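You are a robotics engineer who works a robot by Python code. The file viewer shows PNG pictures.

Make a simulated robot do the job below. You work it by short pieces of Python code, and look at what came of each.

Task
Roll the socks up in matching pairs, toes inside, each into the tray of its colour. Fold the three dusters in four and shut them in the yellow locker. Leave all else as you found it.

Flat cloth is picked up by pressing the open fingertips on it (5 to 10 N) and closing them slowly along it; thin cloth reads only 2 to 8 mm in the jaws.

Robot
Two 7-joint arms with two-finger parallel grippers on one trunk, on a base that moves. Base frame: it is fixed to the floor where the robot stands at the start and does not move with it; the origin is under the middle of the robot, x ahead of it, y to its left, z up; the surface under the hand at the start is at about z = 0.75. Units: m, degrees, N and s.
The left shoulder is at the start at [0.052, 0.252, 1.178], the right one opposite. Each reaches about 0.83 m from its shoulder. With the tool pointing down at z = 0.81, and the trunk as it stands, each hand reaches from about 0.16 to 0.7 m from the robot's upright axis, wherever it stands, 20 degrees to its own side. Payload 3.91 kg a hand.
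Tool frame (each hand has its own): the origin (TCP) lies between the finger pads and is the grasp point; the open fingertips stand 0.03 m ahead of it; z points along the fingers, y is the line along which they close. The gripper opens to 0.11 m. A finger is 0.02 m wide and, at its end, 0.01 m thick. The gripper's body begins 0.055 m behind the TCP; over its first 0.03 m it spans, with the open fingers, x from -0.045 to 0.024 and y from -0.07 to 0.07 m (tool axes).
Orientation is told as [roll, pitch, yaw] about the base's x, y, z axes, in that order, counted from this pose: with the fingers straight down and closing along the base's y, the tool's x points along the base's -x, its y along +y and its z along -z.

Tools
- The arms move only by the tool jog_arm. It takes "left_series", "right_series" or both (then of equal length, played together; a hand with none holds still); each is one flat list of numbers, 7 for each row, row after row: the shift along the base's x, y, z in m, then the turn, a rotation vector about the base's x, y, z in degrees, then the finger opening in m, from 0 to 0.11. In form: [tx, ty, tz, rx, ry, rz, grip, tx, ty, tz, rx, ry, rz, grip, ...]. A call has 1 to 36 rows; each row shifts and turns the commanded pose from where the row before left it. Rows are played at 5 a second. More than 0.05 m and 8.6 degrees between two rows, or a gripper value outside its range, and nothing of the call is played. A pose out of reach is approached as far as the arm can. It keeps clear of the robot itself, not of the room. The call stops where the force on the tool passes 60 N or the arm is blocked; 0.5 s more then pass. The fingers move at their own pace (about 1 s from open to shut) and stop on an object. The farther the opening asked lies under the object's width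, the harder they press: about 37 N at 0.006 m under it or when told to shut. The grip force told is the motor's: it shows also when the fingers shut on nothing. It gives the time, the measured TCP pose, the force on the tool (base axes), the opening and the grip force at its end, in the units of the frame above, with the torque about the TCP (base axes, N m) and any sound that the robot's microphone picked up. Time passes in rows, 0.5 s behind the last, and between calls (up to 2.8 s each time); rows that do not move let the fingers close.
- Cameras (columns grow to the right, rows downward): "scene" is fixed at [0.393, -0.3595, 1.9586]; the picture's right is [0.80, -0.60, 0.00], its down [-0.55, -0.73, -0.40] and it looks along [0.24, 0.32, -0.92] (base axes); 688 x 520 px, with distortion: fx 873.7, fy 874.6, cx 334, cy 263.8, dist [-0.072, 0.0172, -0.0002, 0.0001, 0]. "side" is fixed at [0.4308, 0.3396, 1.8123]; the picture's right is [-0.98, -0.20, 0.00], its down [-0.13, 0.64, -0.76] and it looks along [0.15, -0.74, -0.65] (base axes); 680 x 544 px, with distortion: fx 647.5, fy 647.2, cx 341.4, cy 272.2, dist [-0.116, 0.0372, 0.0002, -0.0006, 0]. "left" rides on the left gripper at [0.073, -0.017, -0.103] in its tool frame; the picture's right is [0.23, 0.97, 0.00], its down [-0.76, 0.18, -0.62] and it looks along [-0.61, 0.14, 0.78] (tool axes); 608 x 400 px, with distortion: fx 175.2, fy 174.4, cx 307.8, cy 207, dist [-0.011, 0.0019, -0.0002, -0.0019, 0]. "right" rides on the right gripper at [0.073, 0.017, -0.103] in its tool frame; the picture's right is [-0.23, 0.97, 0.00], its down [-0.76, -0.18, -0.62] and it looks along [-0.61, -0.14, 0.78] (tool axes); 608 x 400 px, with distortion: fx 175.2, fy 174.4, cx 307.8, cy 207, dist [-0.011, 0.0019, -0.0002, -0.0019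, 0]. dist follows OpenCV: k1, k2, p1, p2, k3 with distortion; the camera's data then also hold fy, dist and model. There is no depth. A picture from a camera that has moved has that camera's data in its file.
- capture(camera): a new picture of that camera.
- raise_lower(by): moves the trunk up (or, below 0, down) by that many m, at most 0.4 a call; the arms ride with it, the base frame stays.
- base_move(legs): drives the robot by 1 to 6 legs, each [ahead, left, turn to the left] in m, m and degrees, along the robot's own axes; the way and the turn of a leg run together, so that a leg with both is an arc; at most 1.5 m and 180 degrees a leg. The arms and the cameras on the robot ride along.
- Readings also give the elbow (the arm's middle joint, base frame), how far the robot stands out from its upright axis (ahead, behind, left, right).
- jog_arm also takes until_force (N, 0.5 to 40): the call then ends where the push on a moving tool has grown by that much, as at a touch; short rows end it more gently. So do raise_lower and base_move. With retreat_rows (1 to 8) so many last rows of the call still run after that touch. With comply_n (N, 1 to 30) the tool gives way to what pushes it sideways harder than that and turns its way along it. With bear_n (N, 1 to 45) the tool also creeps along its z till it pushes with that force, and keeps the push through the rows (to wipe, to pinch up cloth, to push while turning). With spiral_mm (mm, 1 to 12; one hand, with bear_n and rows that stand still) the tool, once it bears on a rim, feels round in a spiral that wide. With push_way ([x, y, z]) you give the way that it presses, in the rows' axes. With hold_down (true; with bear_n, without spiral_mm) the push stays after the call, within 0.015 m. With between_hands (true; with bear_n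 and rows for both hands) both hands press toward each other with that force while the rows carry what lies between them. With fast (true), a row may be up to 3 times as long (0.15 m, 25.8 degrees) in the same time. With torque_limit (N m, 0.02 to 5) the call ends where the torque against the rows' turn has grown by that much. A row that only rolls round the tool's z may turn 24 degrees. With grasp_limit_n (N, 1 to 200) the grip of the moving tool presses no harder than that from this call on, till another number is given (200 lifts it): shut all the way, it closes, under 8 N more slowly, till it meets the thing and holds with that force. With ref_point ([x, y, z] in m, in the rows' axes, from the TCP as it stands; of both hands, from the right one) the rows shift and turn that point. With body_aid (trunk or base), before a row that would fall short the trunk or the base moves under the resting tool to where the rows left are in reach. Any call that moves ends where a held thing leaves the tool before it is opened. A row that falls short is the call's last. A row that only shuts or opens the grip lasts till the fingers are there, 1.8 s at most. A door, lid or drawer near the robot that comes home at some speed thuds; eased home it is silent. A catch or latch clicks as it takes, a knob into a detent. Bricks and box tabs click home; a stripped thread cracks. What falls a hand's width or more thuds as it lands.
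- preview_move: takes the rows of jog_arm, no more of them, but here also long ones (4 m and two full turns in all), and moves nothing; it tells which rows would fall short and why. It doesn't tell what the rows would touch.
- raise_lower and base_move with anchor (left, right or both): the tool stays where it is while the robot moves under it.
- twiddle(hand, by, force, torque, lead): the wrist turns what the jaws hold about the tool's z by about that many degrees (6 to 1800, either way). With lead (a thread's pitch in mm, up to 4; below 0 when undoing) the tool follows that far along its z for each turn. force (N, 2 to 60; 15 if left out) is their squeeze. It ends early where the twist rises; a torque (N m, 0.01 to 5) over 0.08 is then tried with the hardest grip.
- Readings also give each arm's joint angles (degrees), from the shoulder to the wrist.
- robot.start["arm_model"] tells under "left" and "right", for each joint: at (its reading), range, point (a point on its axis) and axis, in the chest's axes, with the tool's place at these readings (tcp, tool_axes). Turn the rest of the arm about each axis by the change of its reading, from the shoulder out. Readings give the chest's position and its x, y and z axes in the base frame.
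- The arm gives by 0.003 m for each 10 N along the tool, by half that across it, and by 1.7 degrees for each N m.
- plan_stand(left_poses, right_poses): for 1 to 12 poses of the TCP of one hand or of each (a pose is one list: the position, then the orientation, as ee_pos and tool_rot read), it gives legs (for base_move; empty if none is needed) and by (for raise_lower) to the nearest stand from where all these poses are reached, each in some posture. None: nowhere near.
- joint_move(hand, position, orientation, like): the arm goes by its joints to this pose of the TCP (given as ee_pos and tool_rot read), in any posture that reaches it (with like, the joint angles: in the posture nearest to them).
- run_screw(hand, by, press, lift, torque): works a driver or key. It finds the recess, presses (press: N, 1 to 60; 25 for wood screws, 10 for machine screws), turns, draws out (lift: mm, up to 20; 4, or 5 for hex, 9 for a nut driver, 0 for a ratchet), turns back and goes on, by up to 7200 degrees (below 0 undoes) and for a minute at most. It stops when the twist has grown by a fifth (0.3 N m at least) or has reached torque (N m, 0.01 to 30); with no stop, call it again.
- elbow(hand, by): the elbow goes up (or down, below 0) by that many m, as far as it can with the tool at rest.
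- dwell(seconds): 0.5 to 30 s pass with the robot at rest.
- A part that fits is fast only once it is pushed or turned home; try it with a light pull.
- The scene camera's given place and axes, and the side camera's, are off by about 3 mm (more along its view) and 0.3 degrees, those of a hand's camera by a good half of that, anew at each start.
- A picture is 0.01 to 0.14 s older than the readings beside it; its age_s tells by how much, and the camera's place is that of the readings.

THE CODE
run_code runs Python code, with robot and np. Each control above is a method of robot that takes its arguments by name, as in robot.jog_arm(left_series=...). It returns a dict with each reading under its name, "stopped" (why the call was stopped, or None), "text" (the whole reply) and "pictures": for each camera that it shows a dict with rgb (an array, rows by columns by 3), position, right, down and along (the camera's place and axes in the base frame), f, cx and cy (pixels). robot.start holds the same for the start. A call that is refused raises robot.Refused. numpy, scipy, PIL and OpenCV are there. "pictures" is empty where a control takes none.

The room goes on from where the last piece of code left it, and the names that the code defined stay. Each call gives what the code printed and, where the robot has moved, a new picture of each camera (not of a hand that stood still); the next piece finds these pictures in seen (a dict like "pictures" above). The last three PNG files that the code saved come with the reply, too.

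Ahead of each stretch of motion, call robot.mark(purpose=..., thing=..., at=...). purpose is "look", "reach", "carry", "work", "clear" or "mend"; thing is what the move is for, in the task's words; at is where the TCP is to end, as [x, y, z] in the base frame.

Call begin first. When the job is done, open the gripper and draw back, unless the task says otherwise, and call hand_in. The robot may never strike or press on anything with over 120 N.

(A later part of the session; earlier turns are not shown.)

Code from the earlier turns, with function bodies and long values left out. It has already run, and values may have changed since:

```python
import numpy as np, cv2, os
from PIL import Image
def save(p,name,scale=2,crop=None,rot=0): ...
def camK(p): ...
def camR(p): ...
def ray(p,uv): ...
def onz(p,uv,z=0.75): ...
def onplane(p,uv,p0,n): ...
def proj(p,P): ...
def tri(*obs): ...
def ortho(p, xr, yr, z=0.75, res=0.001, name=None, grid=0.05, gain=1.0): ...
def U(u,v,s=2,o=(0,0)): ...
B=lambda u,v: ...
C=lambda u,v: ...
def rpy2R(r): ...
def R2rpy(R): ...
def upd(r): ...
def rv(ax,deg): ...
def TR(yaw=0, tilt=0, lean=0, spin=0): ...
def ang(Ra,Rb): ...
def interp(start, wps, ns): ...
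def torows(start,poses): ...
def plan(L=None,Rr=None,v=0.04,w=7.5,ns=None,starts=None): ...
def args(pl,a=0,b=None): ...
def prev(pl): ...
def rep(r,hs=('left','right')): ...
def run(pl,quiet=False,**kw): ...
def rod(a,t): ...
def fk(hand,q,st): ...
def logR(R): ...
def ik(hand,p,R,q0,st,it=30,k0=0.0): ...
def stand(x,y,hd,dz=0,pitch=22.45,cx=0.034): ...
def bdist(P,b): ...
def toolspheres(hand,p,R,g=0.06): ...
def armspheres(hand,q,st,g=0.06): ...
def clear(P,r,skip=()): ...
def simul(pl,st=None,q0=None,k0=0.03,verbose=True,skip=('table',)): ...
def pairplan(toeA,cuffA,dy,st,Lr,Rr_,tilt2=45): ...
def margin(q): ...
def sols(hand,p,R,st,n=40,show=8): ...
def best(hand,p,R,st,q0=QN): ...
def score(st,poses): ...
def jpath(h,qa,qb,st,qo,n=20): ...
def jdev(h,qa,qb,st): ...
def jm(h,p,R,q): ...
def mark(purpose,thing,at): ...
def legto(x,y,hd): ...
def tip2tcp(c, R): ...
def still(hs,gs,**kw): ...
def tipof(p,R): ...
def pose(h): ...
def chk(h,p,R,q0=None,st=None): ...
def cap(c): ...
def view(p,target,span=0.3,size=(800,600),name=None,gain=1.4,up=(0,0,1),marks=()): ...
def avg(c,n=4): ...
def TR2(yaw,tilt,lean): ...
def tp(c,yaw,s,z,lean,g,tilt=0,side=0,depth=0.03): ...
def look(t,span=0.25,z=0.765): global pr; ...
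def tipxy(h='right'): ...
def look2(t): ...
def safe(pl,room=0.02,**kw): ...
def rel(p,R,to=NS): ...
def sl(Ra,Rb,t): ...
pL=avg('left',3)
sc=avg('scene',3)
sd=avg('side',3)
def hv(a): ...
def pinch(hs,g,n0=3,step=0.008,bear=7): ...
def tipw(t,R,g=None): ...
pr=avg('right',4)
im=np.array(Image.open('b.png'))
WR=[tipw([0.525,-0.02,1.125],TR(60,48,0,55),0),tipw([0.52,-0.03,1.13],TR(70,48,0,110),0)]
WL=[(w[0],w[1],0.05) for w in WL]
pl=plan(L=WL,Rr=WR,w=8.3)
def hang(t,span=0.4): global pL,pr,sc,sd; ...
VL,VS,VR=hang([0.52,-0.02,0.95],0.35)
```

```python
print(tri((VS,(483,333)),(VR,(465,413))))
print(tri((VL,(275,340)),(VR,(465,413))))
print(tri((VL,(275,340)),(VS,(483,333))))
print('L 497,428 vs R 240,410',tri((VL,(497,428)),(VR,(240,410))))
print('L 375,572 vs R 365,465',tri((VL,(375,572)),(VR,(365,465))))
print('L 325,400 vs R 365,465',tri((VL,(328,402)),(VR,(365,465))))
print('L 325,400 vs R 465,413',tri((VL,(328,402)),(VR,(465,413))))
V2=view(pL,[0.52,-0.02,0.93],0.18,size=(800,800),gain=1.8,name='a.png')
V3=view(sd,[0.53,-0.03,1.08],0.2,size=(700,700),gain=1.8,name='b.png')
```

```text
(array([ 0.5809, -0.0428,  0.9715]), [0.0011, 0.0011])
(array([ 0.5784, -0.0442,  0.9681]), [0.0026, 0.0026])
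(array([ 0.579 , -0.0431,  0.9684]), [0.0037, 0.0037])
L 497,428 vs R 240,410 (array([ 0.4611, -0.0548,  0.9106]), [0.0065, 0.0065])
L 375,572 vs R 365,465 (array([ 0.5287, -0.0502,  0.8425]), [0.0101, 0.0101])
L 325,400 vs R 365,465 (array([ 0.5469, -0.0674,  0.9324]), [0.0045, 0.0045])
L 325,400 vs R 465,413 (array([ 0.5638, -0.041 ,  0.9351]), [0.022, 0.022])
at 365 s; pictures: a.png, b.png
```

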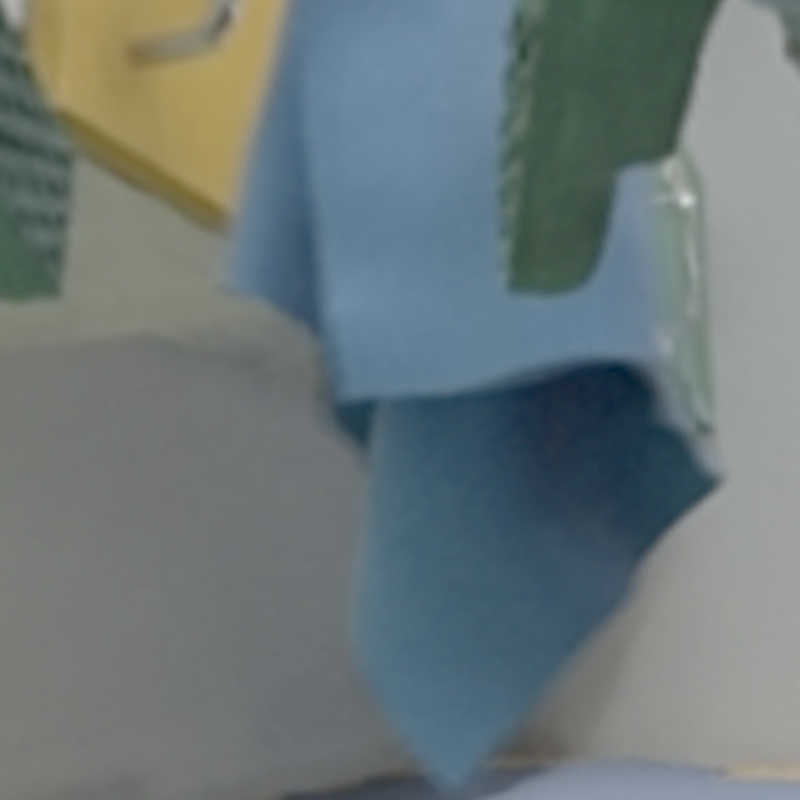

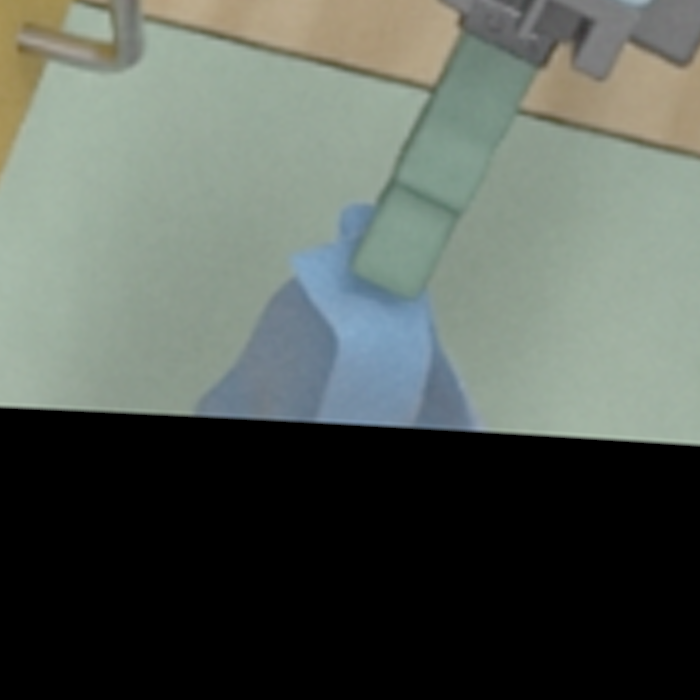

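```python
o=np.array(V2['position']);d=ray(V2,(340,402))
for s in (0.20,0.22,0.24,0.26): X=o+s*d;print(s,X.round(3),np.linalg.norm(X-[0.53,-0.02,1.135]).round(3))
for tR,hR,sp,tl in(([0.46,-0.04,1.12],125,110,48),([0.46,0.0,1.11],125,110,48),([0.44,0.0,1.11],135,110,48)):
    WR=[tipw(tR,TR(hR,tl,0,sp),0)]
    WL=[(np.array([tR[0]+0.02,tR[1]+0.0,0.905])+0.135*hv(60),TR(-120,75),0.045)]
    pl=plan(L=WL,Rr=WR,w=8.3); print(pl['ns']); simul(pl)
```

```text
0.2 [0.499 0.061 0.914] 0.237
0.22 [0.507 0.043 0.918] 0.228
0.24 [0.515 0.025 0.921] 0.219
0.26 [0.523 0.007 0.925] 0.212
[7]
6 left [ 71.  22. -55.  67. 124. -86. -90.] el [0.37 0.39 0.98]
6 right [  92.   34.  -46.  104.  122.  -97. -159.] el [ 0.4  -0.38  1.1 ]
{'left err': (np.float64(0.0), 6), 'left room': (0.027, 'shelf', 6), 'left table': (0.092, 6), 'right err': (np.float64(0.0), 6), 'right room': (0.017, 'handle', 4), 'right table': (0.286, 6), 'arms': (0.255, 4)}
[7]
6 left [ 70.  26. -53.  68. 125. -89. -91.] el [0.36 0.41 0.98]
6 right [  93.   29.  -49.  103.  118.  -93. -157.] el [ 0.41 -0.36  1.1 ]
{'left err': (np.float64(0.0), 6), 'left room': (0.027, 'shelf', 6), 'left table': (0.092, 6), 'right err': (np.float64(0.0), 6), 'right room': (0.018, 'handle', 3), 'right table': (0.283, 6), 'arms': (0.248, 5)}
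[8]
7 left [ 67.  28. -52.  75. 124. -87. -89.] el [0.35 0.42 0.97]
7 right [  92.   25.  -49.  101.  121.  -99. -162.] el [ 0.42 -0.34  1.09]
{'left err': (np.float64(0.0), 7), 'left room': (0.038, 'shelf', 7), 'left table': (0.092, 7), 'right err': (np.float64(0.0), 7), 'right room': (0.021, 'handle', 7), 'right table': (0.279, 7), 'arms': (0.245, 7)}
at 365 s; pictures: none, as the robot has not moved
```

```python
def pl_(V,a,b):
    n=np.cross(ray(V,a),ray(V,b));return n/np.linalg.norm(n),np.array(V['position'])
def hit(V,uv,P):
    n,o2=P;o=np.array(V['position']);d=ray(V,uv);return o+d*((o2-o)@n)/(d@n)
P=pl_(V2,(305,130),(340,402))
for uv in((335,345),(327,385),(318,420)): print(hit(V3,uv,P).round(3))
for z in(0.91,0.93,0.95): print(z,onz(VS,(247,315),z).round(3))
Vs2=view(sc,[0.49,0.0,0.95],0.15,size=(700,700),gain=1.6,name='c.png',marks=[[0.507,0.043,0.918],[0.523,0.007,0.925],[0.461,-0.055,0.911]])
Vr2=view(pr,[0.52,-0.02,0.95],0.25,size=(700,700),gain=2.2,name='b.png',marks=[[0.499,0.061,0.914],[0.507,0.043,0.918],[0.515,0.025,0.921],[0.523,0.007,0.925]])
print(pr['position'])
```

```text
[ 0.58  -0.192  0.76 ]
[ 0.569 -0.14   0.828]
[ 0.56  -0.097  0.888]
0.91 [0.481 0.031 0.91 ]
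0.93 [0.48  0.023 0.93 ]
0.95 [0.478 0.016 0.95 ]
[ 0.5576 -0.1425  1.2264]
at 365 s; pictures: c.png, b.png
```

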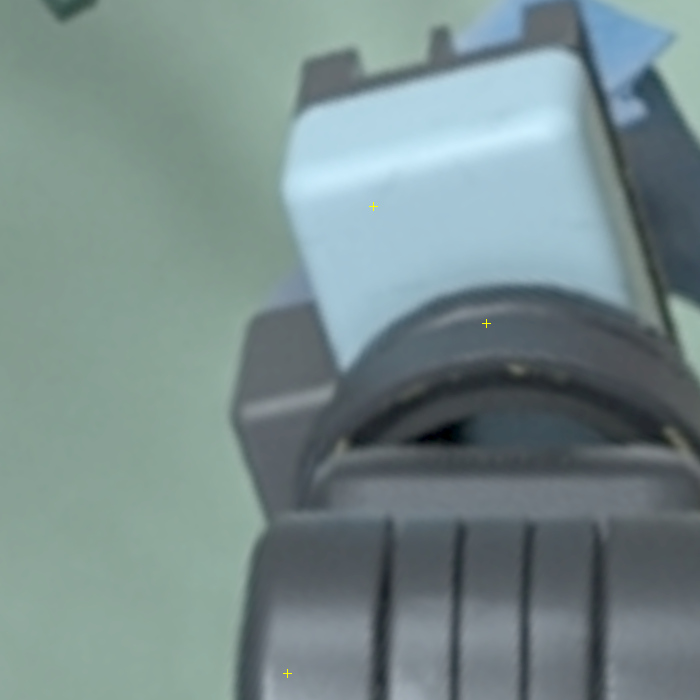

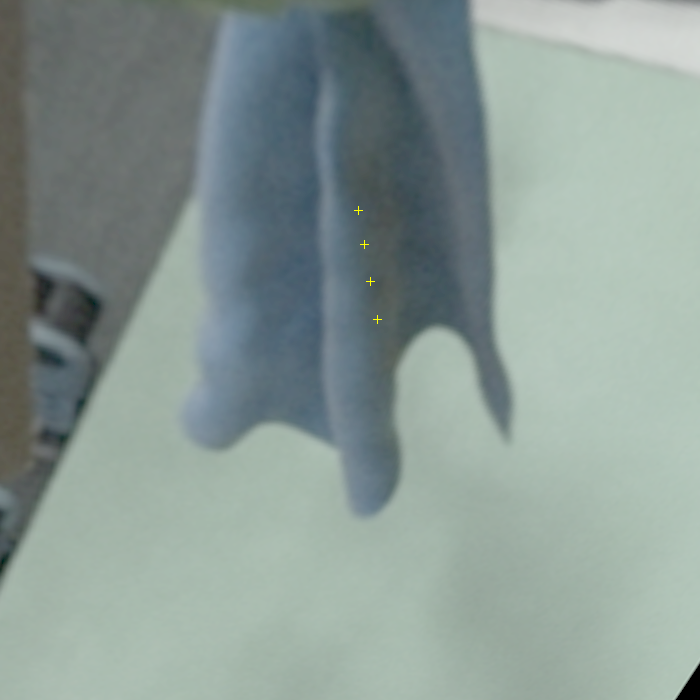

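```python
WR=[tipw([0.47,0.0,1.12],TR(98,48,0,110),0),tipw([0.44,0.02,1.11],TR(133,48,0,110),0)]
WL=[(np.array([0.475,0.165,0.915]),TR(-95,76),0.045),(np.array([0.462,0.155,0.90]),TR(-122,75),0.045)]
pl=safe(plan(L=WL,Rr=WR,ns=[5,6]),room=0.02); simul(pl)
mark('reach','blue duster, second corner',WL[-1][0])
run(pl)
VL,VS,VR=hang([0.42,0.03,0.93],0.25)
```

```text
{'left err': (np.float64(0.0), 10), 'left room': (0.085, 'lshelf', 10), 'left table': (0.087, 10), 'right err': (np.float64(0.0), 10), 'right room': (0.024, 'handle', 10), 'right table': (0.277, 10), 'arms': (0.235, 10)}
4 left [ 50.  51. -47. 106. 127. -55. -81.] el [0.24 0.53 0.99]
4 right [  95.   39.  -52.  117.  108.  -76. -132.] el [ 0.39 -0.41  1.11]
10 left [ 57.  37. -47.  90. 124. -87. -88.] el [0.3  0.47 0.96]
10 right [  92.   23.  -49.  101.  119.  -98. -159.] el [ 0.42 -0.32  1.09]
{'left err': (np.float64(0.0), 10), 'left room': (0.085, 'lshelf', 10), 'left table': (0.087, 10), 'right err': (np.float64(0.0), 10), 'right room': (0.024, 'handle', 10), 'right table': (0.277, 10), 'arms': (0.235, 10)}
t 367.6 stopped: None
  left [0.4627 0.1556 0.8991] [-0.1, -75.0, -121.7] F [0.0, 2.5, -0.9] gap 0.044 0.2 q [66.5, 42.5, -62.9, 90.1, 133.7, -79.0, -93.9] el [0.3149, 0.4939, 1.0]
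  right [0.4561 0.0033 1.1293] [-46.6, 14.5, -123.6] F [1.4, -1.0, 0.9] gap 0.0031 36.4 q [96.4, 26.1, -55.2, 101.3, 122.5, -92.9, -162.0] el [0.4239, -0.3401, 1.11]
  >> left joints allow a turn about the tool's z of: [90.0, -280.0]
  >> right joints allow a turn about the tool's z of: [360.0, -10.0]
  wall 8.2
at 368 s; pictures: scene, right, left, side, a.png, c.png, b.png
```

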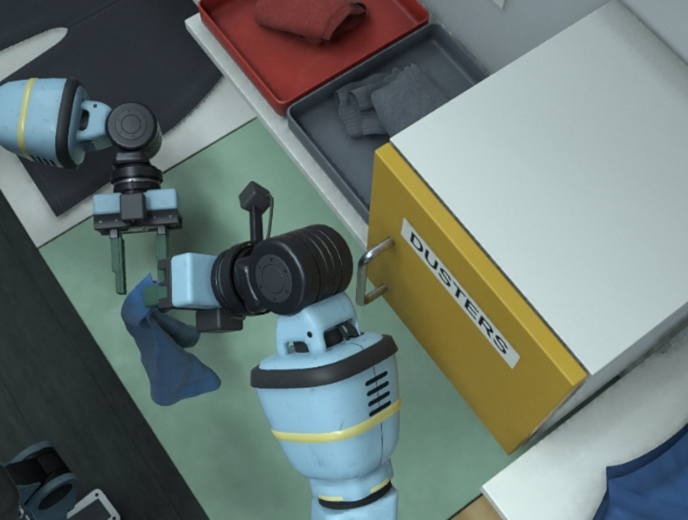

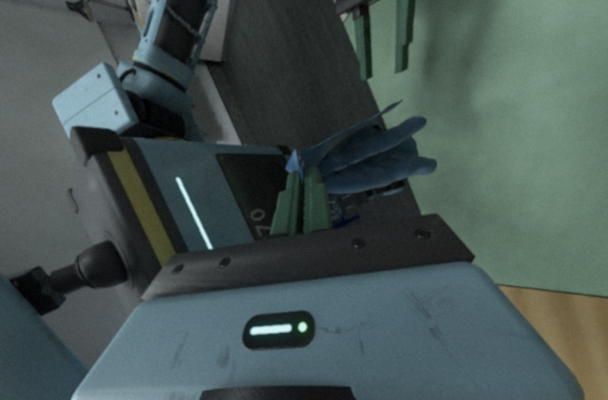

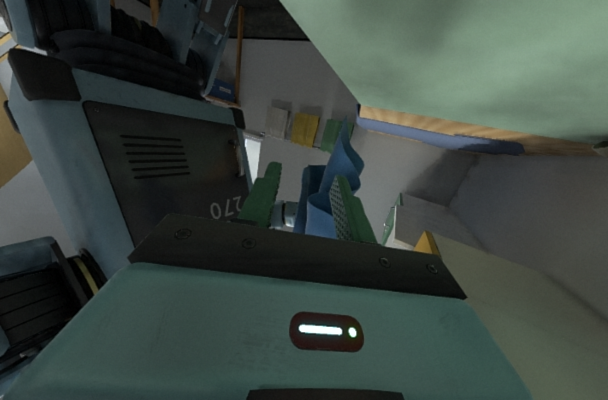

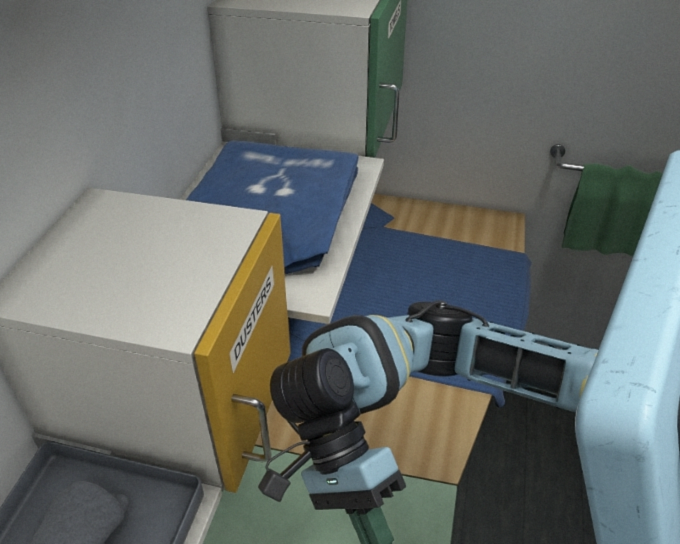

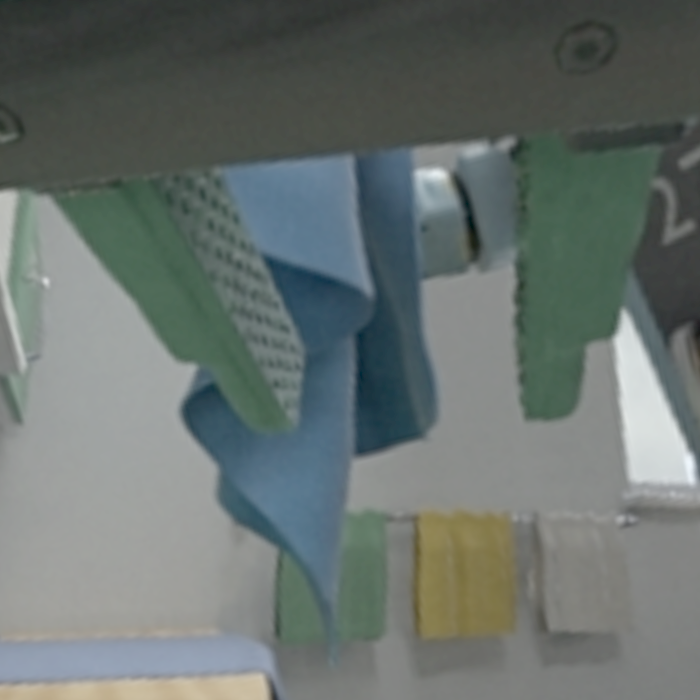

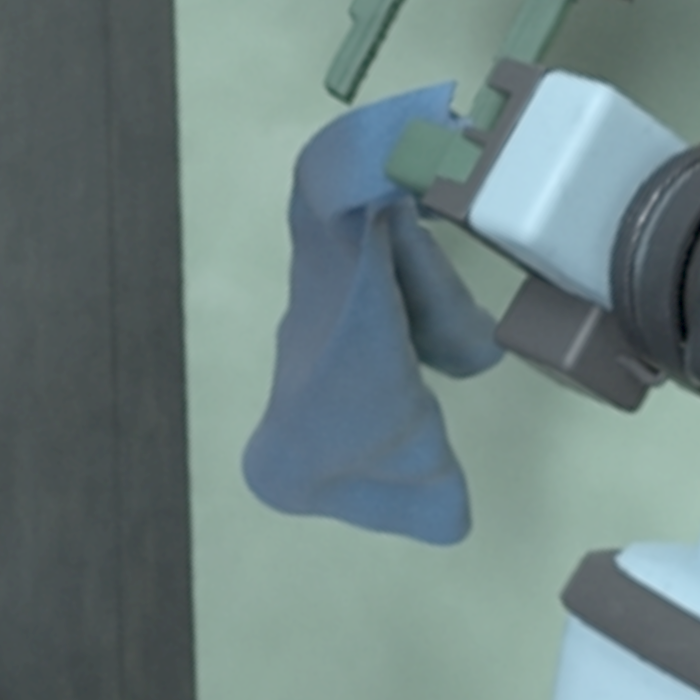

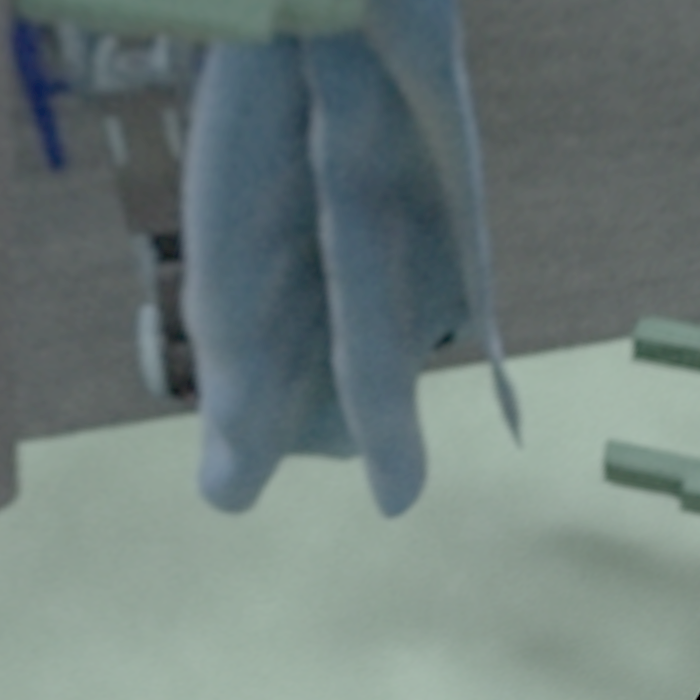

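```python
def moved(V,a0,a1,deg):
    Q=rv([0,0,1],deg);W=dict(V);W['position']=Q@(np.array(V['position'])-a0)+a1
    for k in('right','down','along'):W[k]=Q@np.array(V[k])
    return W
a0=np.array([0.52,-0.03,1.13]);a1=np.array([0.44,0.02,1.11])
V2m=moved(V2,a0,a1,63)
V4=view(pL,[0.40,0.03,0.90],0.12,size=(700,700),gain=2.4,name='a.png')
print('corner1',tri((V2m,(340,402)),(VL,(425,437))))
print('bottom',tri((V2m,(452,793)),(VL,(332,655))))
print('corner2 prev->',rv([0,0,1],63)@(np.array([0.579,-0.043,0.969])-a0)+a1)
print('fold',tri((V2m,(610,358)),(VL,(437,400))), tri((VS,(245,465)),(VL,(437,400))))
for z in(0.9,0.91):print([onz(VS,uv,z).round(3) for uv in((245,465),(280,510),(465,540),(278,330))])
```

```text
corner1 (array([0.3954, 0.0397, 0.9007]), [0.002, 0.002])
bottom (array([0.4206, 0.0149, 0.8267]), [0.0006, 0.0006])
corner2 prev-> [0.47836852 0.06666751 0.949     ]
fold (array([ 0.3698, -0.0047,  0.9148]), [0.0081, 0.0081]) (array([ 0.3747, -0.0041,  0.921 ]), [0.0063, 0.0063])
[array([ 0.38, -0.  ,  0.9 ]), array([ 0.391, -0.018,  0.9  ]), array([ 0.457, -0.034,  0.9  ]), array([0.395, 0.051, 0.9  ])]
[array([ 0.38 , -0.004,  0.91 ]), array([ 0.391, -0.022,  0.91 ]), array([ 0.456, -0.037,  0.91 ]), array([0.395, 0.047, 0.91 ])]
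at 368 s; pictures: a.png
```

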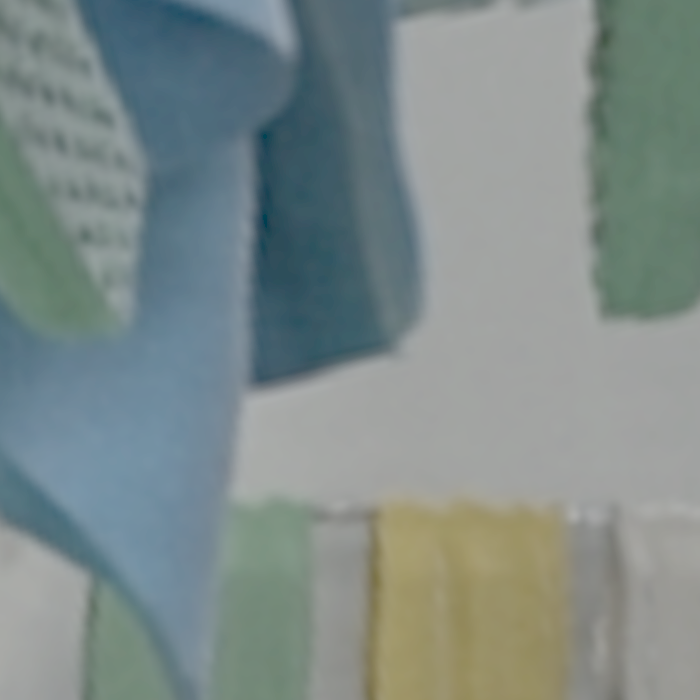

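```python
c1=np.array([0.3954,0.040,0.9007]); RG=TR(-116,93)
g0=c1+[0,0,0.016]+0.002*hv(154)
WL=[tipw(g0-0.05*RG[:,2],TR(-118,88),0.03),tipw(g0-0.014*RG[:,2],RG,0.03)]
pl=safe(plan(L=WL,ns=[3,2])); simul(pl)
mark('reach','blue duster, second corner',WL[-1][0])
run(pl)
VL,VS,VR=hang([0.40,0.035,0.91],0.13)
```

```text
{'left err': (np.float64(0.0), 4), 'left room': (0.1, 'shelf', 0), 'left table': (0.066, 4), 'arms': (0.194, 4)}
2 left [ 54.  39. -54.  96. 136. -74. -92.] el [0.28 0.48 0.95]
4 left [ 48.  34. -50.  98. 134. -71. -91.] el [0.27 0.45 0.93]
{'left err': (np.float64(0.0), 4), 'left room': (0.1, 'shelf', 0), 'left table': (0.066, 4), 'arms': (0.194, 4)}
t 369.4 stopped: None
  left [0.4121 0.0798 0.9149] [178.9, -86.8, 65.3] F [-0.5, 1.7, -1.2] gap 0.0294 0.0 q [54.2, 37.5, -59.7, 98.1, 141.7, -66.2, -96.7] el [0.283, 0.4701, 0.95]
  >> left joints allow a turn about the tool's z of: [90.0, -280.0]
  wall 5.1
at 369 s; pictures: scene, left, side, a.png, c.png, b.png
```

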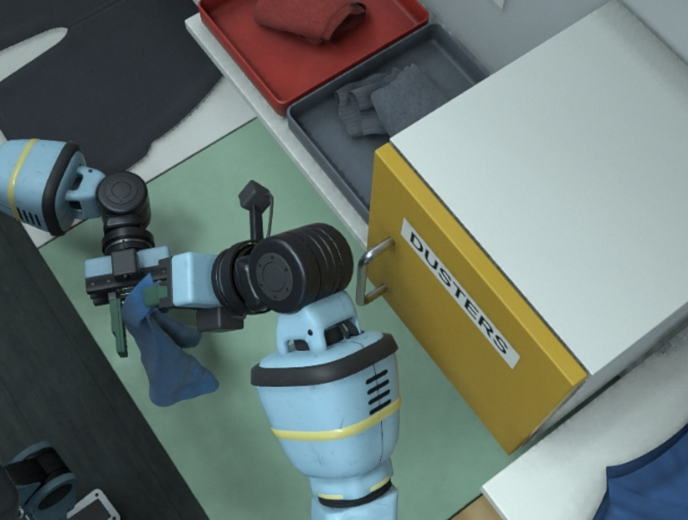

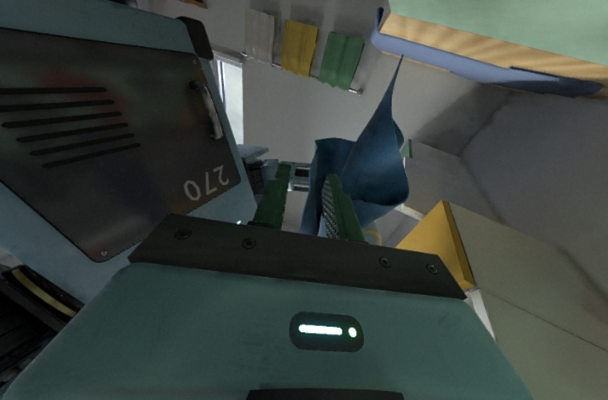

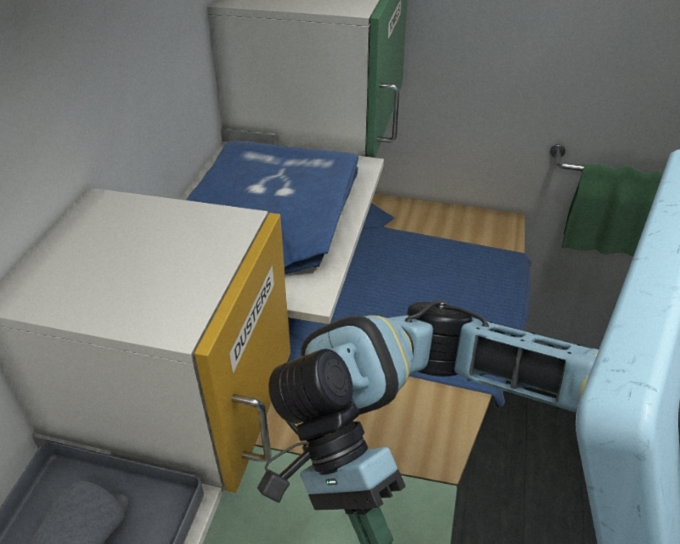

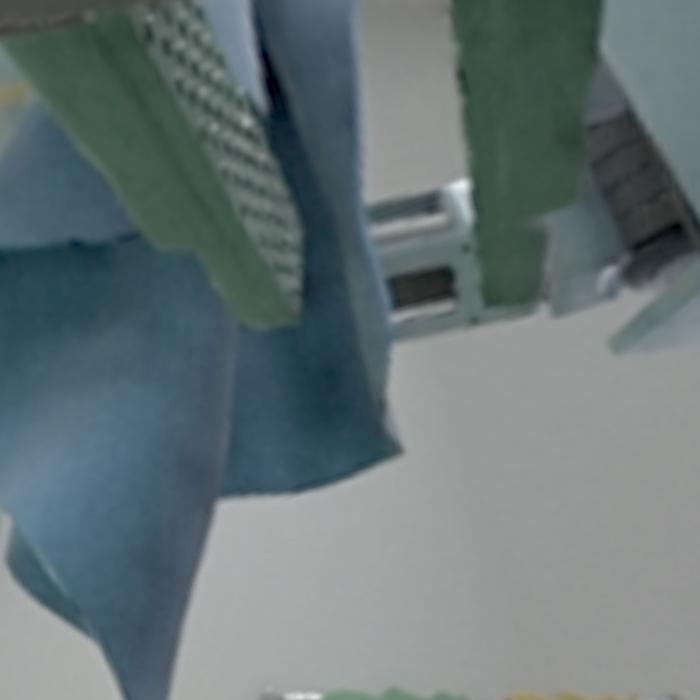

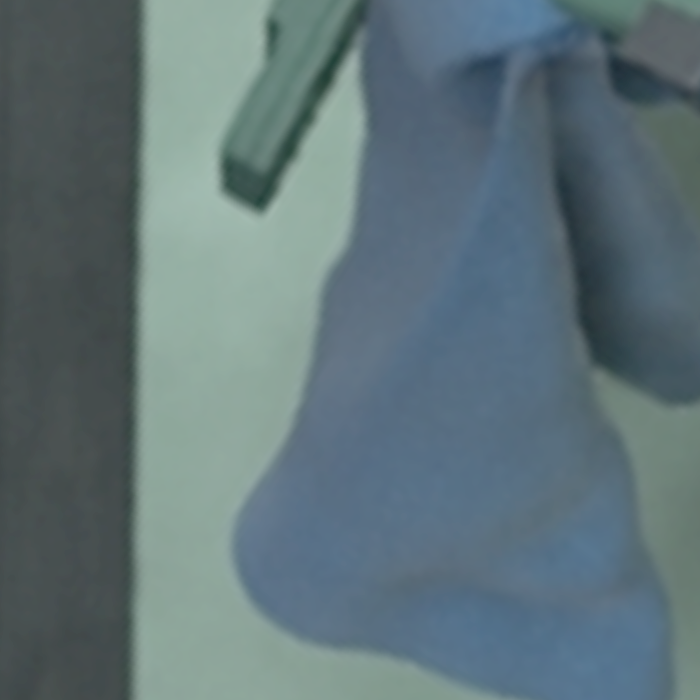

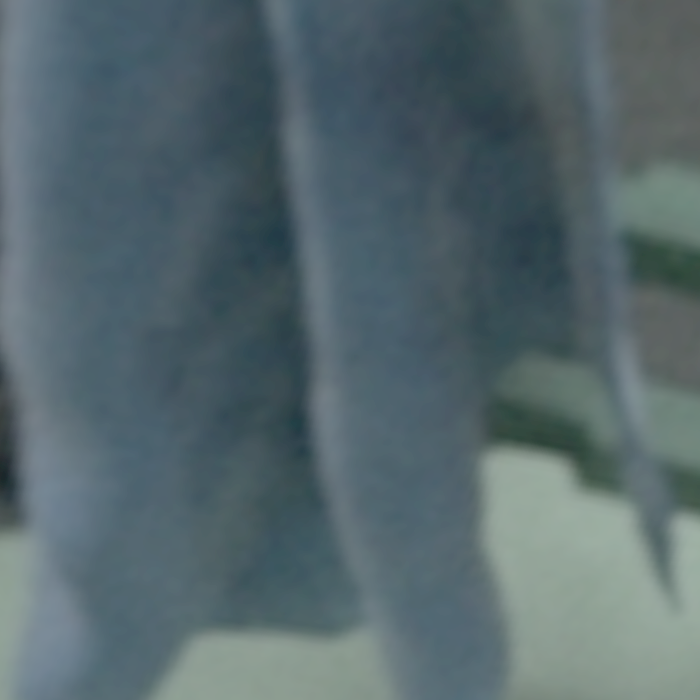

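```python
c1,e=tri((V2m,(340,402)),(VL,(402,452)),(V4,(396,352)));print(c1,e)
p,R=pose('left');print((c1-p)@R)
g1=c1+[0,0,0.016]+0.028*RG[:,2]
WL=[tipw(g1,RG,0.03)]
print(WL[0][0]-p)
mark('reach','blue duster, second corner',WL[-1][0])
run(plan(L=WL+[(None,None,0.012),(None,None,0.0),(None,None,0.0)],ns=[3,2,1,1]))
VL,VS,VR=hang([0.39,0.025,0.91],0.13)
```

```text
[0.3922 0.0376 0.8972] [0.0055, 0.007, 0.0031]
[0.02027673 0.00043004 0.04559396]
[-0.01902446 -0.04040488 -0.00180467]
t 371.5 stopped: None
  left [0.3932 0.0396 0.9126] [176.5, -87.2, 67.2] F [-0.4, 1.9, -1.1] gap 0.002 36.5 q [54.8, 33.9, -63.2, 100.3, 138.7, -60.5, -95.1] el [0.289, 0.452, 0.941]
  >> left joints allow a turn about the tool's z of: [90.0, -280.0]
  wall 7.0
at 372 s; pictures: scene, left, side, a.png, c.png, b.png
```

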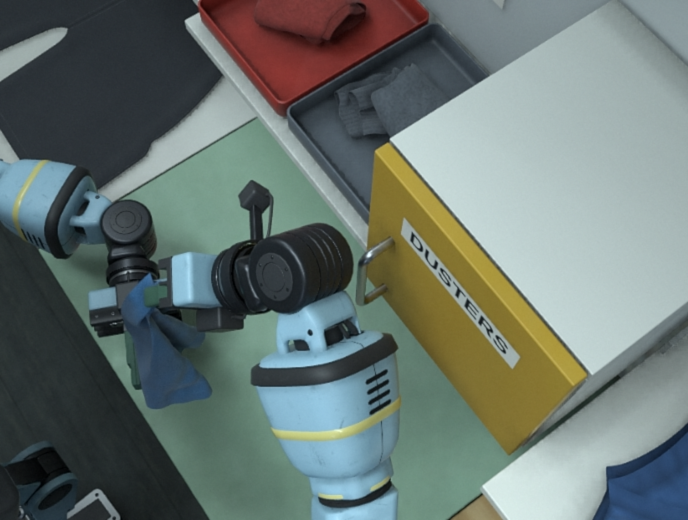

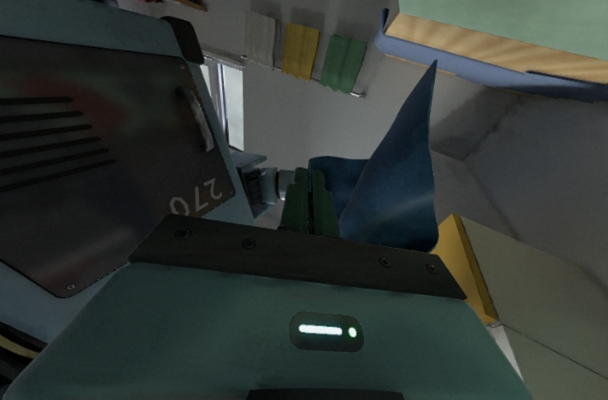

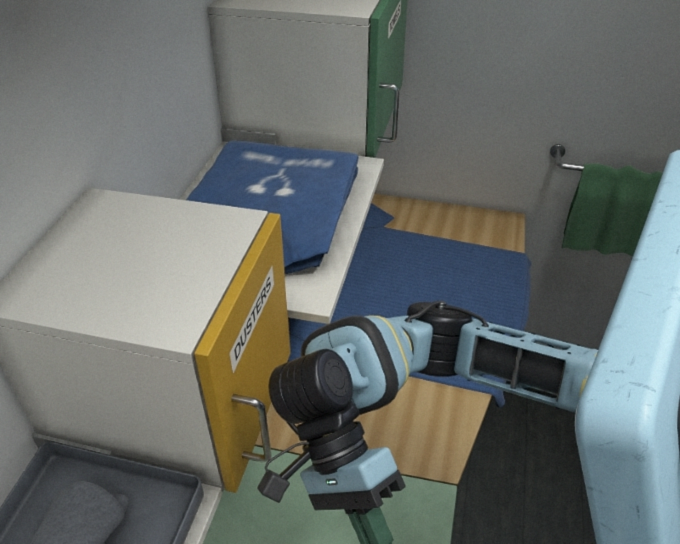

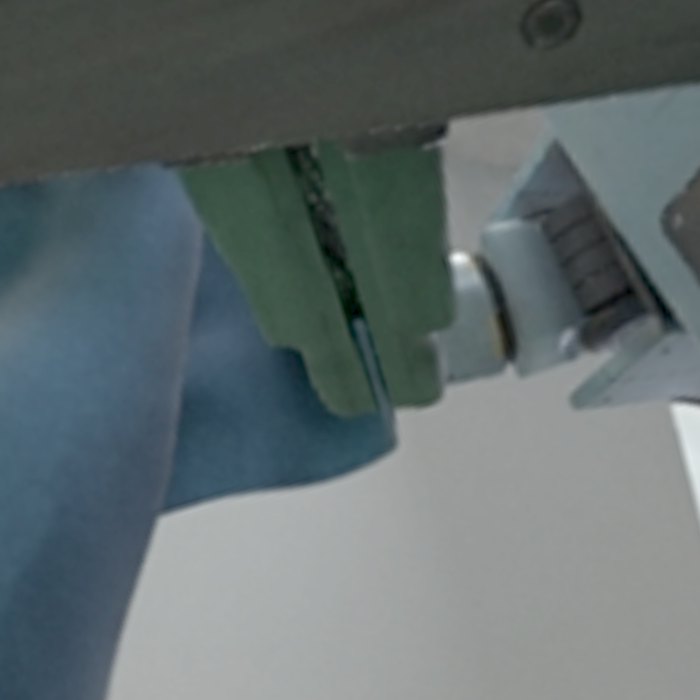

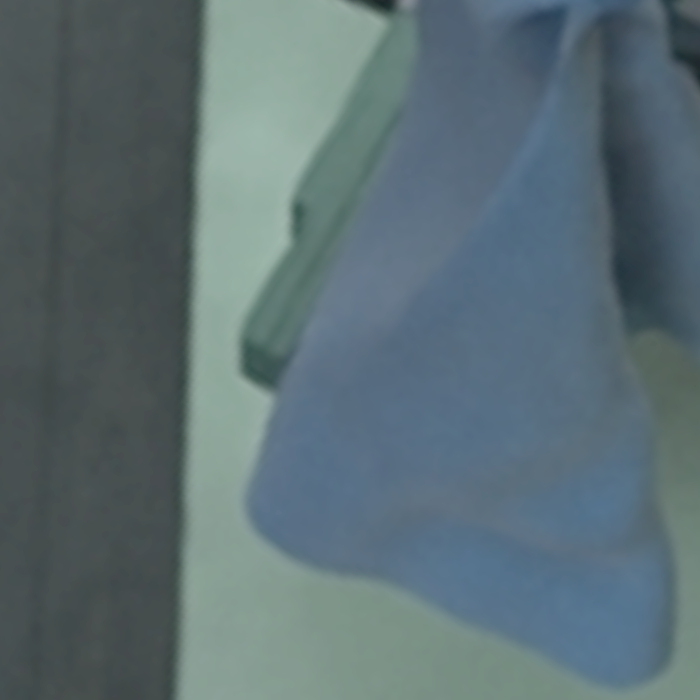

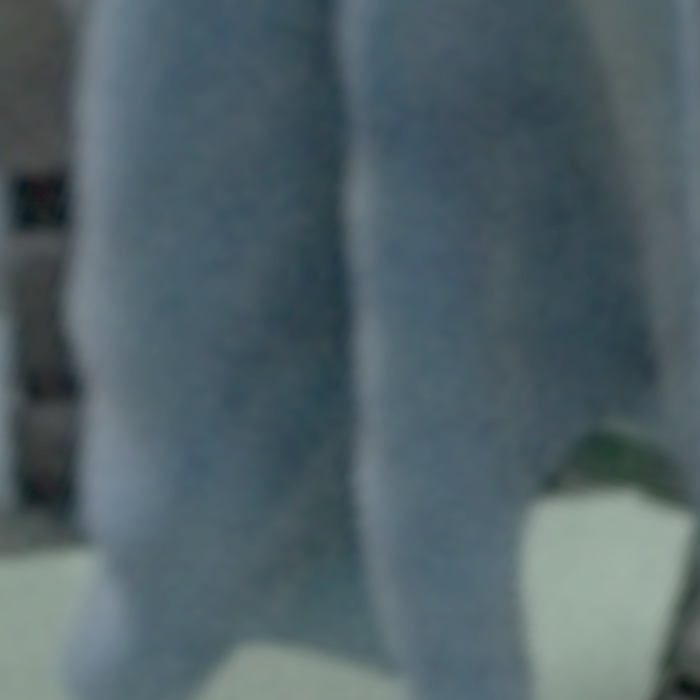

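```python
def tips(h):
    p,R=pose(h);return p+0.03*R[:,2]
print(tips('left'),tips('right'),np.linalg.norm(tips('left')-tips('right')))
WR=[tipw([0.45,0.04,1.085],TR(120,46,0,75),0),tipw([0.475,0.07,1.05],TR(104,44,0,35),0),tipw([0.505,0.11,1.02],TR(90,42,0,0),0)]
WL=[tipw([0.41,0.115,0.915],TR(-108,75),0),tipw([0.46,0.22,0.95],TR(-98,50),0),tipw([0.505,0.30,1.015],TR(-90,22),0)]
pl=plan(L=WL,Rr=WR,w=8.3); print(pl['ns']); simul(pl)
def sep(pl): return [round(float(np.linalg.norm(a[0]+0.03*a[1][:,2]-b[0]-0.03*b[1][:,2])),3) for a,b in zip(pl['poses']['left'],pl['poses']['right'])]
print(sep(pl))
```

```text
[0.37992172 0.01273836 0.91406276] [0.44042216 0.01974215 1.10950713] 0.2047140927706318
[6, 7, 6]
5 left [ 51.  50. -50. 111. 125. -62. -81.] el [0.25 0.53 0.98]
5 right [  95.   28.  -57.  107.  113.  -83. -116.] el [ 0.42 -0.35  1.1 ]
12 left [ 60.  63. -42. 117. 112. -70. -60.] el [0.24 0.58 1.06]
12 right [ 94.  28. -63. 110. 100. -72. -62.] el [ 0.42 -0.35  1.1 ]
18 left [ 83.  62. -46. 115.  99. -95. -40.] el [0.29 0.57 1.11]
18 right [ 94.  23. -68. 109.  85. -68. -10.] el [ 0.43 -0.32  1.09]
{'left err': (np.float64(0.0), 18), 'left room': (0.105, 'lshelf', 18), 'left table': (0.07, 0), 'right err': (np.float64(0.0), 18), 'right room': (0.023, 'handle', 0), 'right table': (0.278, 17), 'arms': (0.174, 0)}
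[0.201, 0.198, 0.196, 0.193, 0.192, 0.19, 0.189, 0.187, 0.185, 0.184, 0.182, 0.181, 0.181, 0.181, 0.182, 0.183, 0.184, 0.186, 0.19]
at 372 s; pictures: none, as the robot has not moved
```

```python
mark('work','blue duster',WL[-1][0])
run(pl)
VL,VS,VR=hang([0.505,0.205,0.90],0.36)
```

```text
t 376.1 stopped: None
  left [0.5044 0.312  1.0434] [0.2, -22.2, -89.7] F [-0.4, 0.5, 0.1] gap 0.002 36.7 q [94.1, 65.8, -60.7, 114.8, 103.2, -87.8, -41.1] el [0.279, 0.5808, 1.143]
  right [0.5046 0.0905 1.0424] [-0.1, -41.9, 89.9] F [1.7, -0.5, 1.4] gap 0.0031 36.9 q [106.4, 26.0, -82.4, 108.7, 92.8, -54.9, -9.4] el [0.4331, -0.335, 1.151]
  >> left joints allow a turn about the tool's z of: [130.0, -210.0]
  >> right joints allow a turn about the tool's z of: [180.0, -160.0]
  wall 17.7
at 376 s; pictures: scene, right, left, side, a.png, c.png, b.png
```

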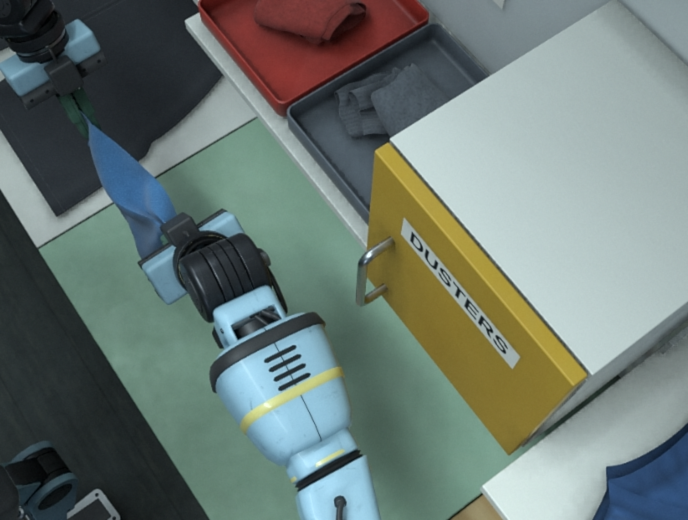

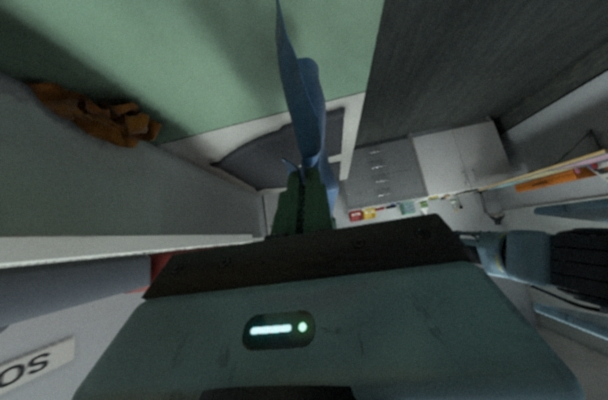

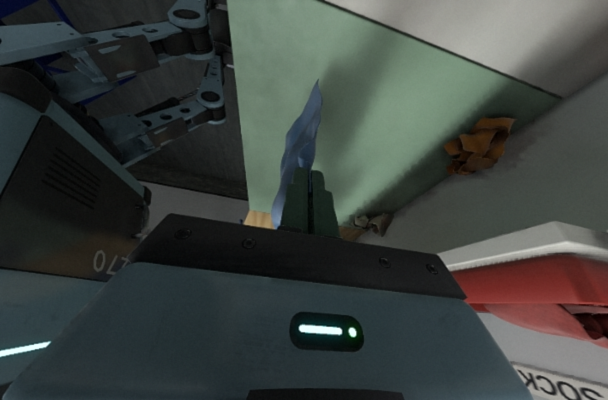

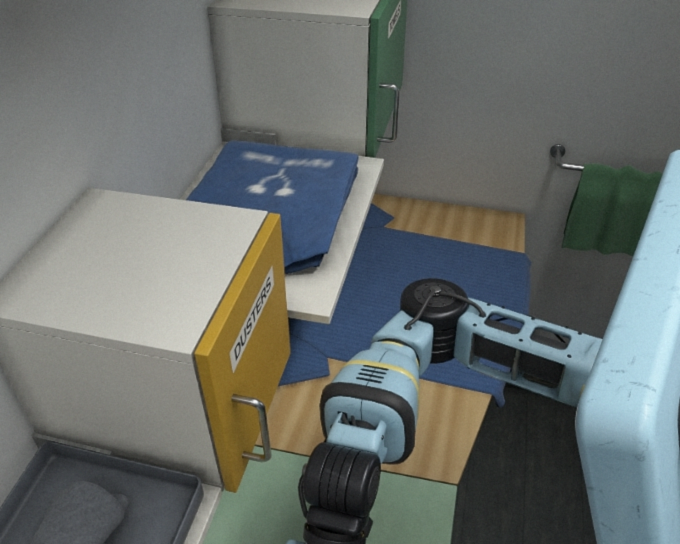

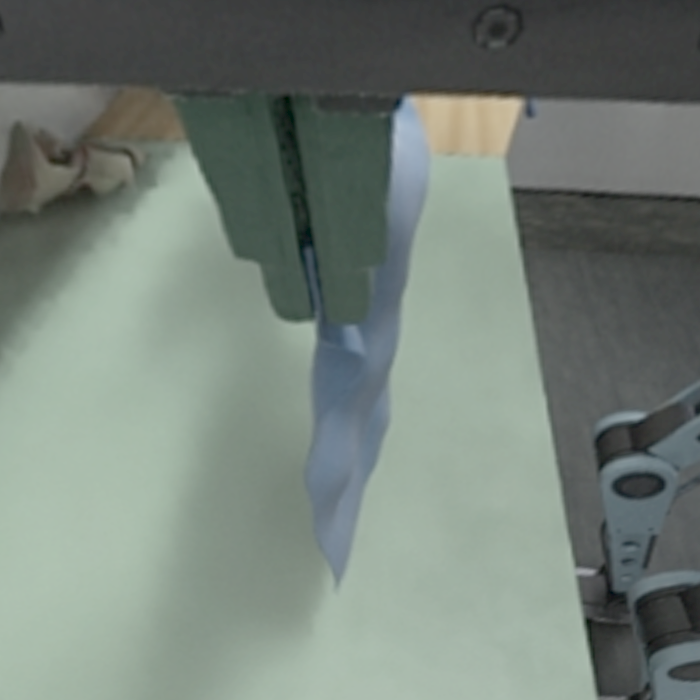

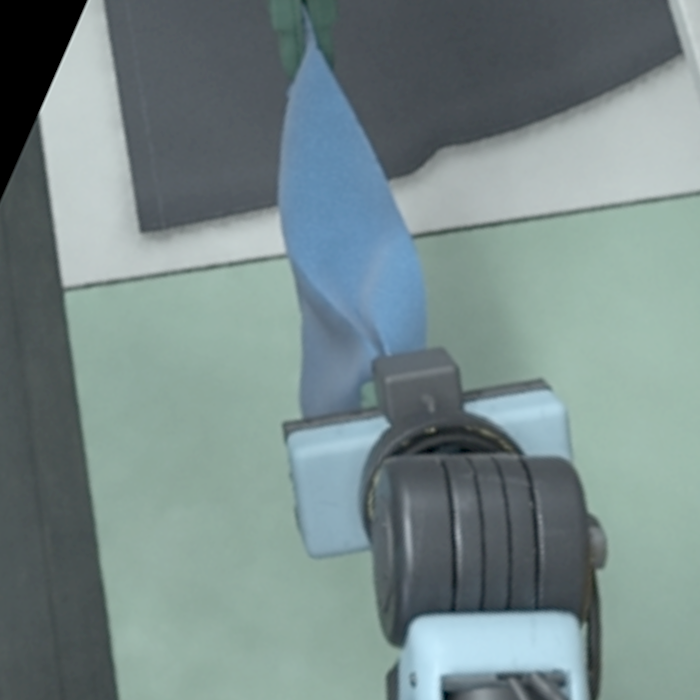

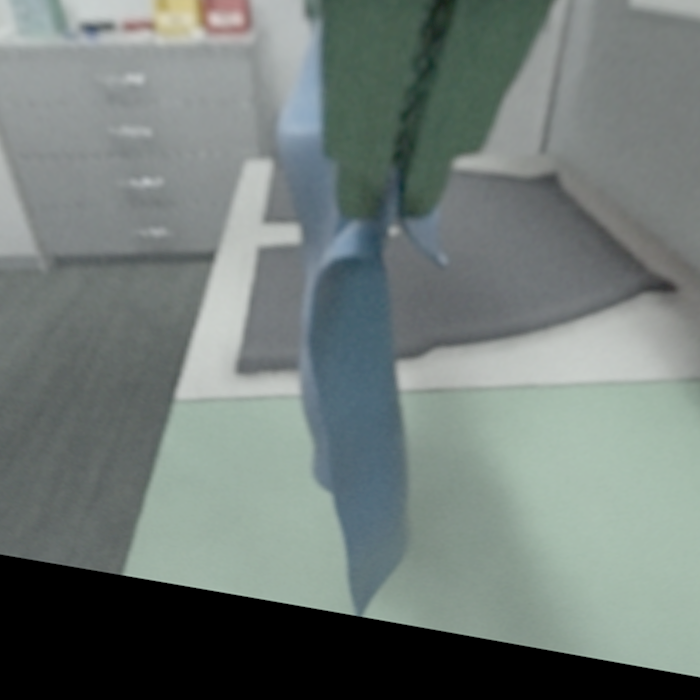

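```python
print('LB',tri((VL,(337,588)),(VR,(330,492))))
print('RB',tri((VL,(388,430)),(VR,(360,615))))
for x in (0.495,0.505,0.515):
    print(x, hit(VL,(337,588),(np.array([1.,0,0]),np.array([x,0,0]))).round(3))
for y in (0.09,0.10,0.11): print(y,hit(VR,(360,615),(np.array([0,1.,0]),np.array([0,y,0]))).round(3))
for y in (0.30,0.31,0.32): print(y,hit(VL,(337,588),(np.array([0,1.,0]),np.array([0,y,0]))).round(3),hit(VR,(330,492),(np.array([0,1.,0]),np.array([0,y,0]))).round(3))
print(tips('left'),tips('right'))
```

```text
LB (array([0.5013, 0.2568, 0.7315]), [0.0077, 0.0077])
RB (array([0.4938, 0.1438, 0.7574]), [0.0124, 0.0124])
0.495 [0.495 0.357 0.968]
0.505 [0.505 0.286 0.8  ]
0.515 [0.515 0.214 0.631]
0.09 [0.5   0.09  0.852]
0.1 [0.502 0.1   0.835]
0.11 [0.503 0.11  0.817]
0.3 [0.503 0.3   0.833] [0.495 0.3   0.68 ]
0.31 [0.502 0.31  0.857] [0.495 0.31  0.668]
0.32 [0.5   0.32  0.881] [0.495 0.32  0.657]
[0.50456407 0.30066555 1.01562405] [0.50468733 0.11053482 1.02007069]
at 376 s; pictures: none, as the robot has not moved
```

```python
yL,yR=0.305,0.100
def LR(x,zR,lnL,lnR,dz=0.037,dx=0): return tipw([x+dx,yL,zR+dz],TR2(-90,22,-lnL),0),tipw([x,yR,zR],TR2(90,41,lnR),0)
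seq=[LR(0.522,0.955,0,0),LR(0.505,0.926,2,1),LR(0.455,0.882,8,4),LR(0.402,0.832,15,8)]
WL=[s[0] for s in seq];WR=[s[1] for s in seq]
pl=safe(plan(L=WL,Rr=WR,ns=[4,2,4,4])); simul(pl); print(sep(pl))
mark('work','blue duster, first fold',WR[-1][0])
run(pl)
def flat(c,hx=0.12,hy=0.17,z=0.753):
    global pL,pr,sc
    pL=avg('left',3);pr=avg('right',3);sc=avg('scene',2)
    for p,n,g in((pL,'a.png',1.6),(pr,'b.png',1.8),(sc,'c.png',1.4)):
        ortho(p,(c[0]-hx,c[0]+hx),(c[1]-hy,c[1]+hy),z=z,res=0.0004,grid=0.02,gain=g,name=n)
flat([0.46,0.2])
```

```text
{'left err': (np.float64(0.0), 13), 'left room': (0.086, 'shelf', 3), 'left table': (0.175, 13), 'right err': (np.float64(0.0), 13), 'right room': (0.045, 'handle', 2), 'right table': (0.12, 13), 'arms': (0.206, 0)}
3 left [ 91.  64. -61. 111. 101. -87. -45.] el [0.29 0.58 1.13]
3 right [ 98.  26. -82. 105.  88. -55. -16.] el [ 0.42 -0.34  1.1 ]
5 left [ 87.  65. -62. 113. 100. -85. -44.] el [0.27 0.58 1.12]
5 right [ 93.  27. -83. 106.  84. -54. -15.] el [ 0.42 -0.34  1.08]
9 left [ 80.  69. -63. 118. 100. -82. -43.] el [0.25 0.59 1.11]
9 right [ 86.  28. -83. 112.  76. -53.  -9.] el [ 0.4  -0.35  1.04]
13 left [ 71.  71. -64. 121.  98. -79. -43.] el [0.23 0.59 1.1 ]
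13 right [ 77.  29. -85. 115.  69. -52.  -6.] el [ 0.37 -0.35  1.  ]
{'left err': (np.float64(0.0), 13), 'left room': (0.086, 'shelf', 3), 'left table': (0.175, 13), 'right err': (np.float64(0.0), 13), 'right room': (0.045, 'handle', 2), 'right table': (0.12, 13), 'arms': (0.206, 0)}
[0.196, 0.202, 0.206, 0.208, 0.209, 0.208, 0.208, 0.208, 0.208, 0.208, 0.208, 0.208, 0.208, 0.208]
t 379.8 stopped: None
  left [0.4093 0.3143 0.8952] [-16.1, -21.0, -84.2] F [0.1, -2.7, -2.1] gap 0.002 36.9 q [76.5, 71.7, -70.2, 121.7, 99.1, -77.1, -42.7] el [0.2339, 0.5949, 1.11]
  right [0.4051 0.0817 0.8554] [10.5, -41.2, 83.2] F [1.9, 4.1, 3.2] gap 0.0031 37.4 q [86.9, 28.5, -96.1, 115.5, 71.0, -42.3, -1.9] el [0.397, -0.3478, 1.0429]
  >> left joints allow a turn about the tool's z of: [130.0, -210.0]
  >> right joints allow a turn about the tool's z of: [210.0, -340.0]
  wall 12.7
at 380 s; pictures: scene, right, left, side, a.png, b.png, c.png
```

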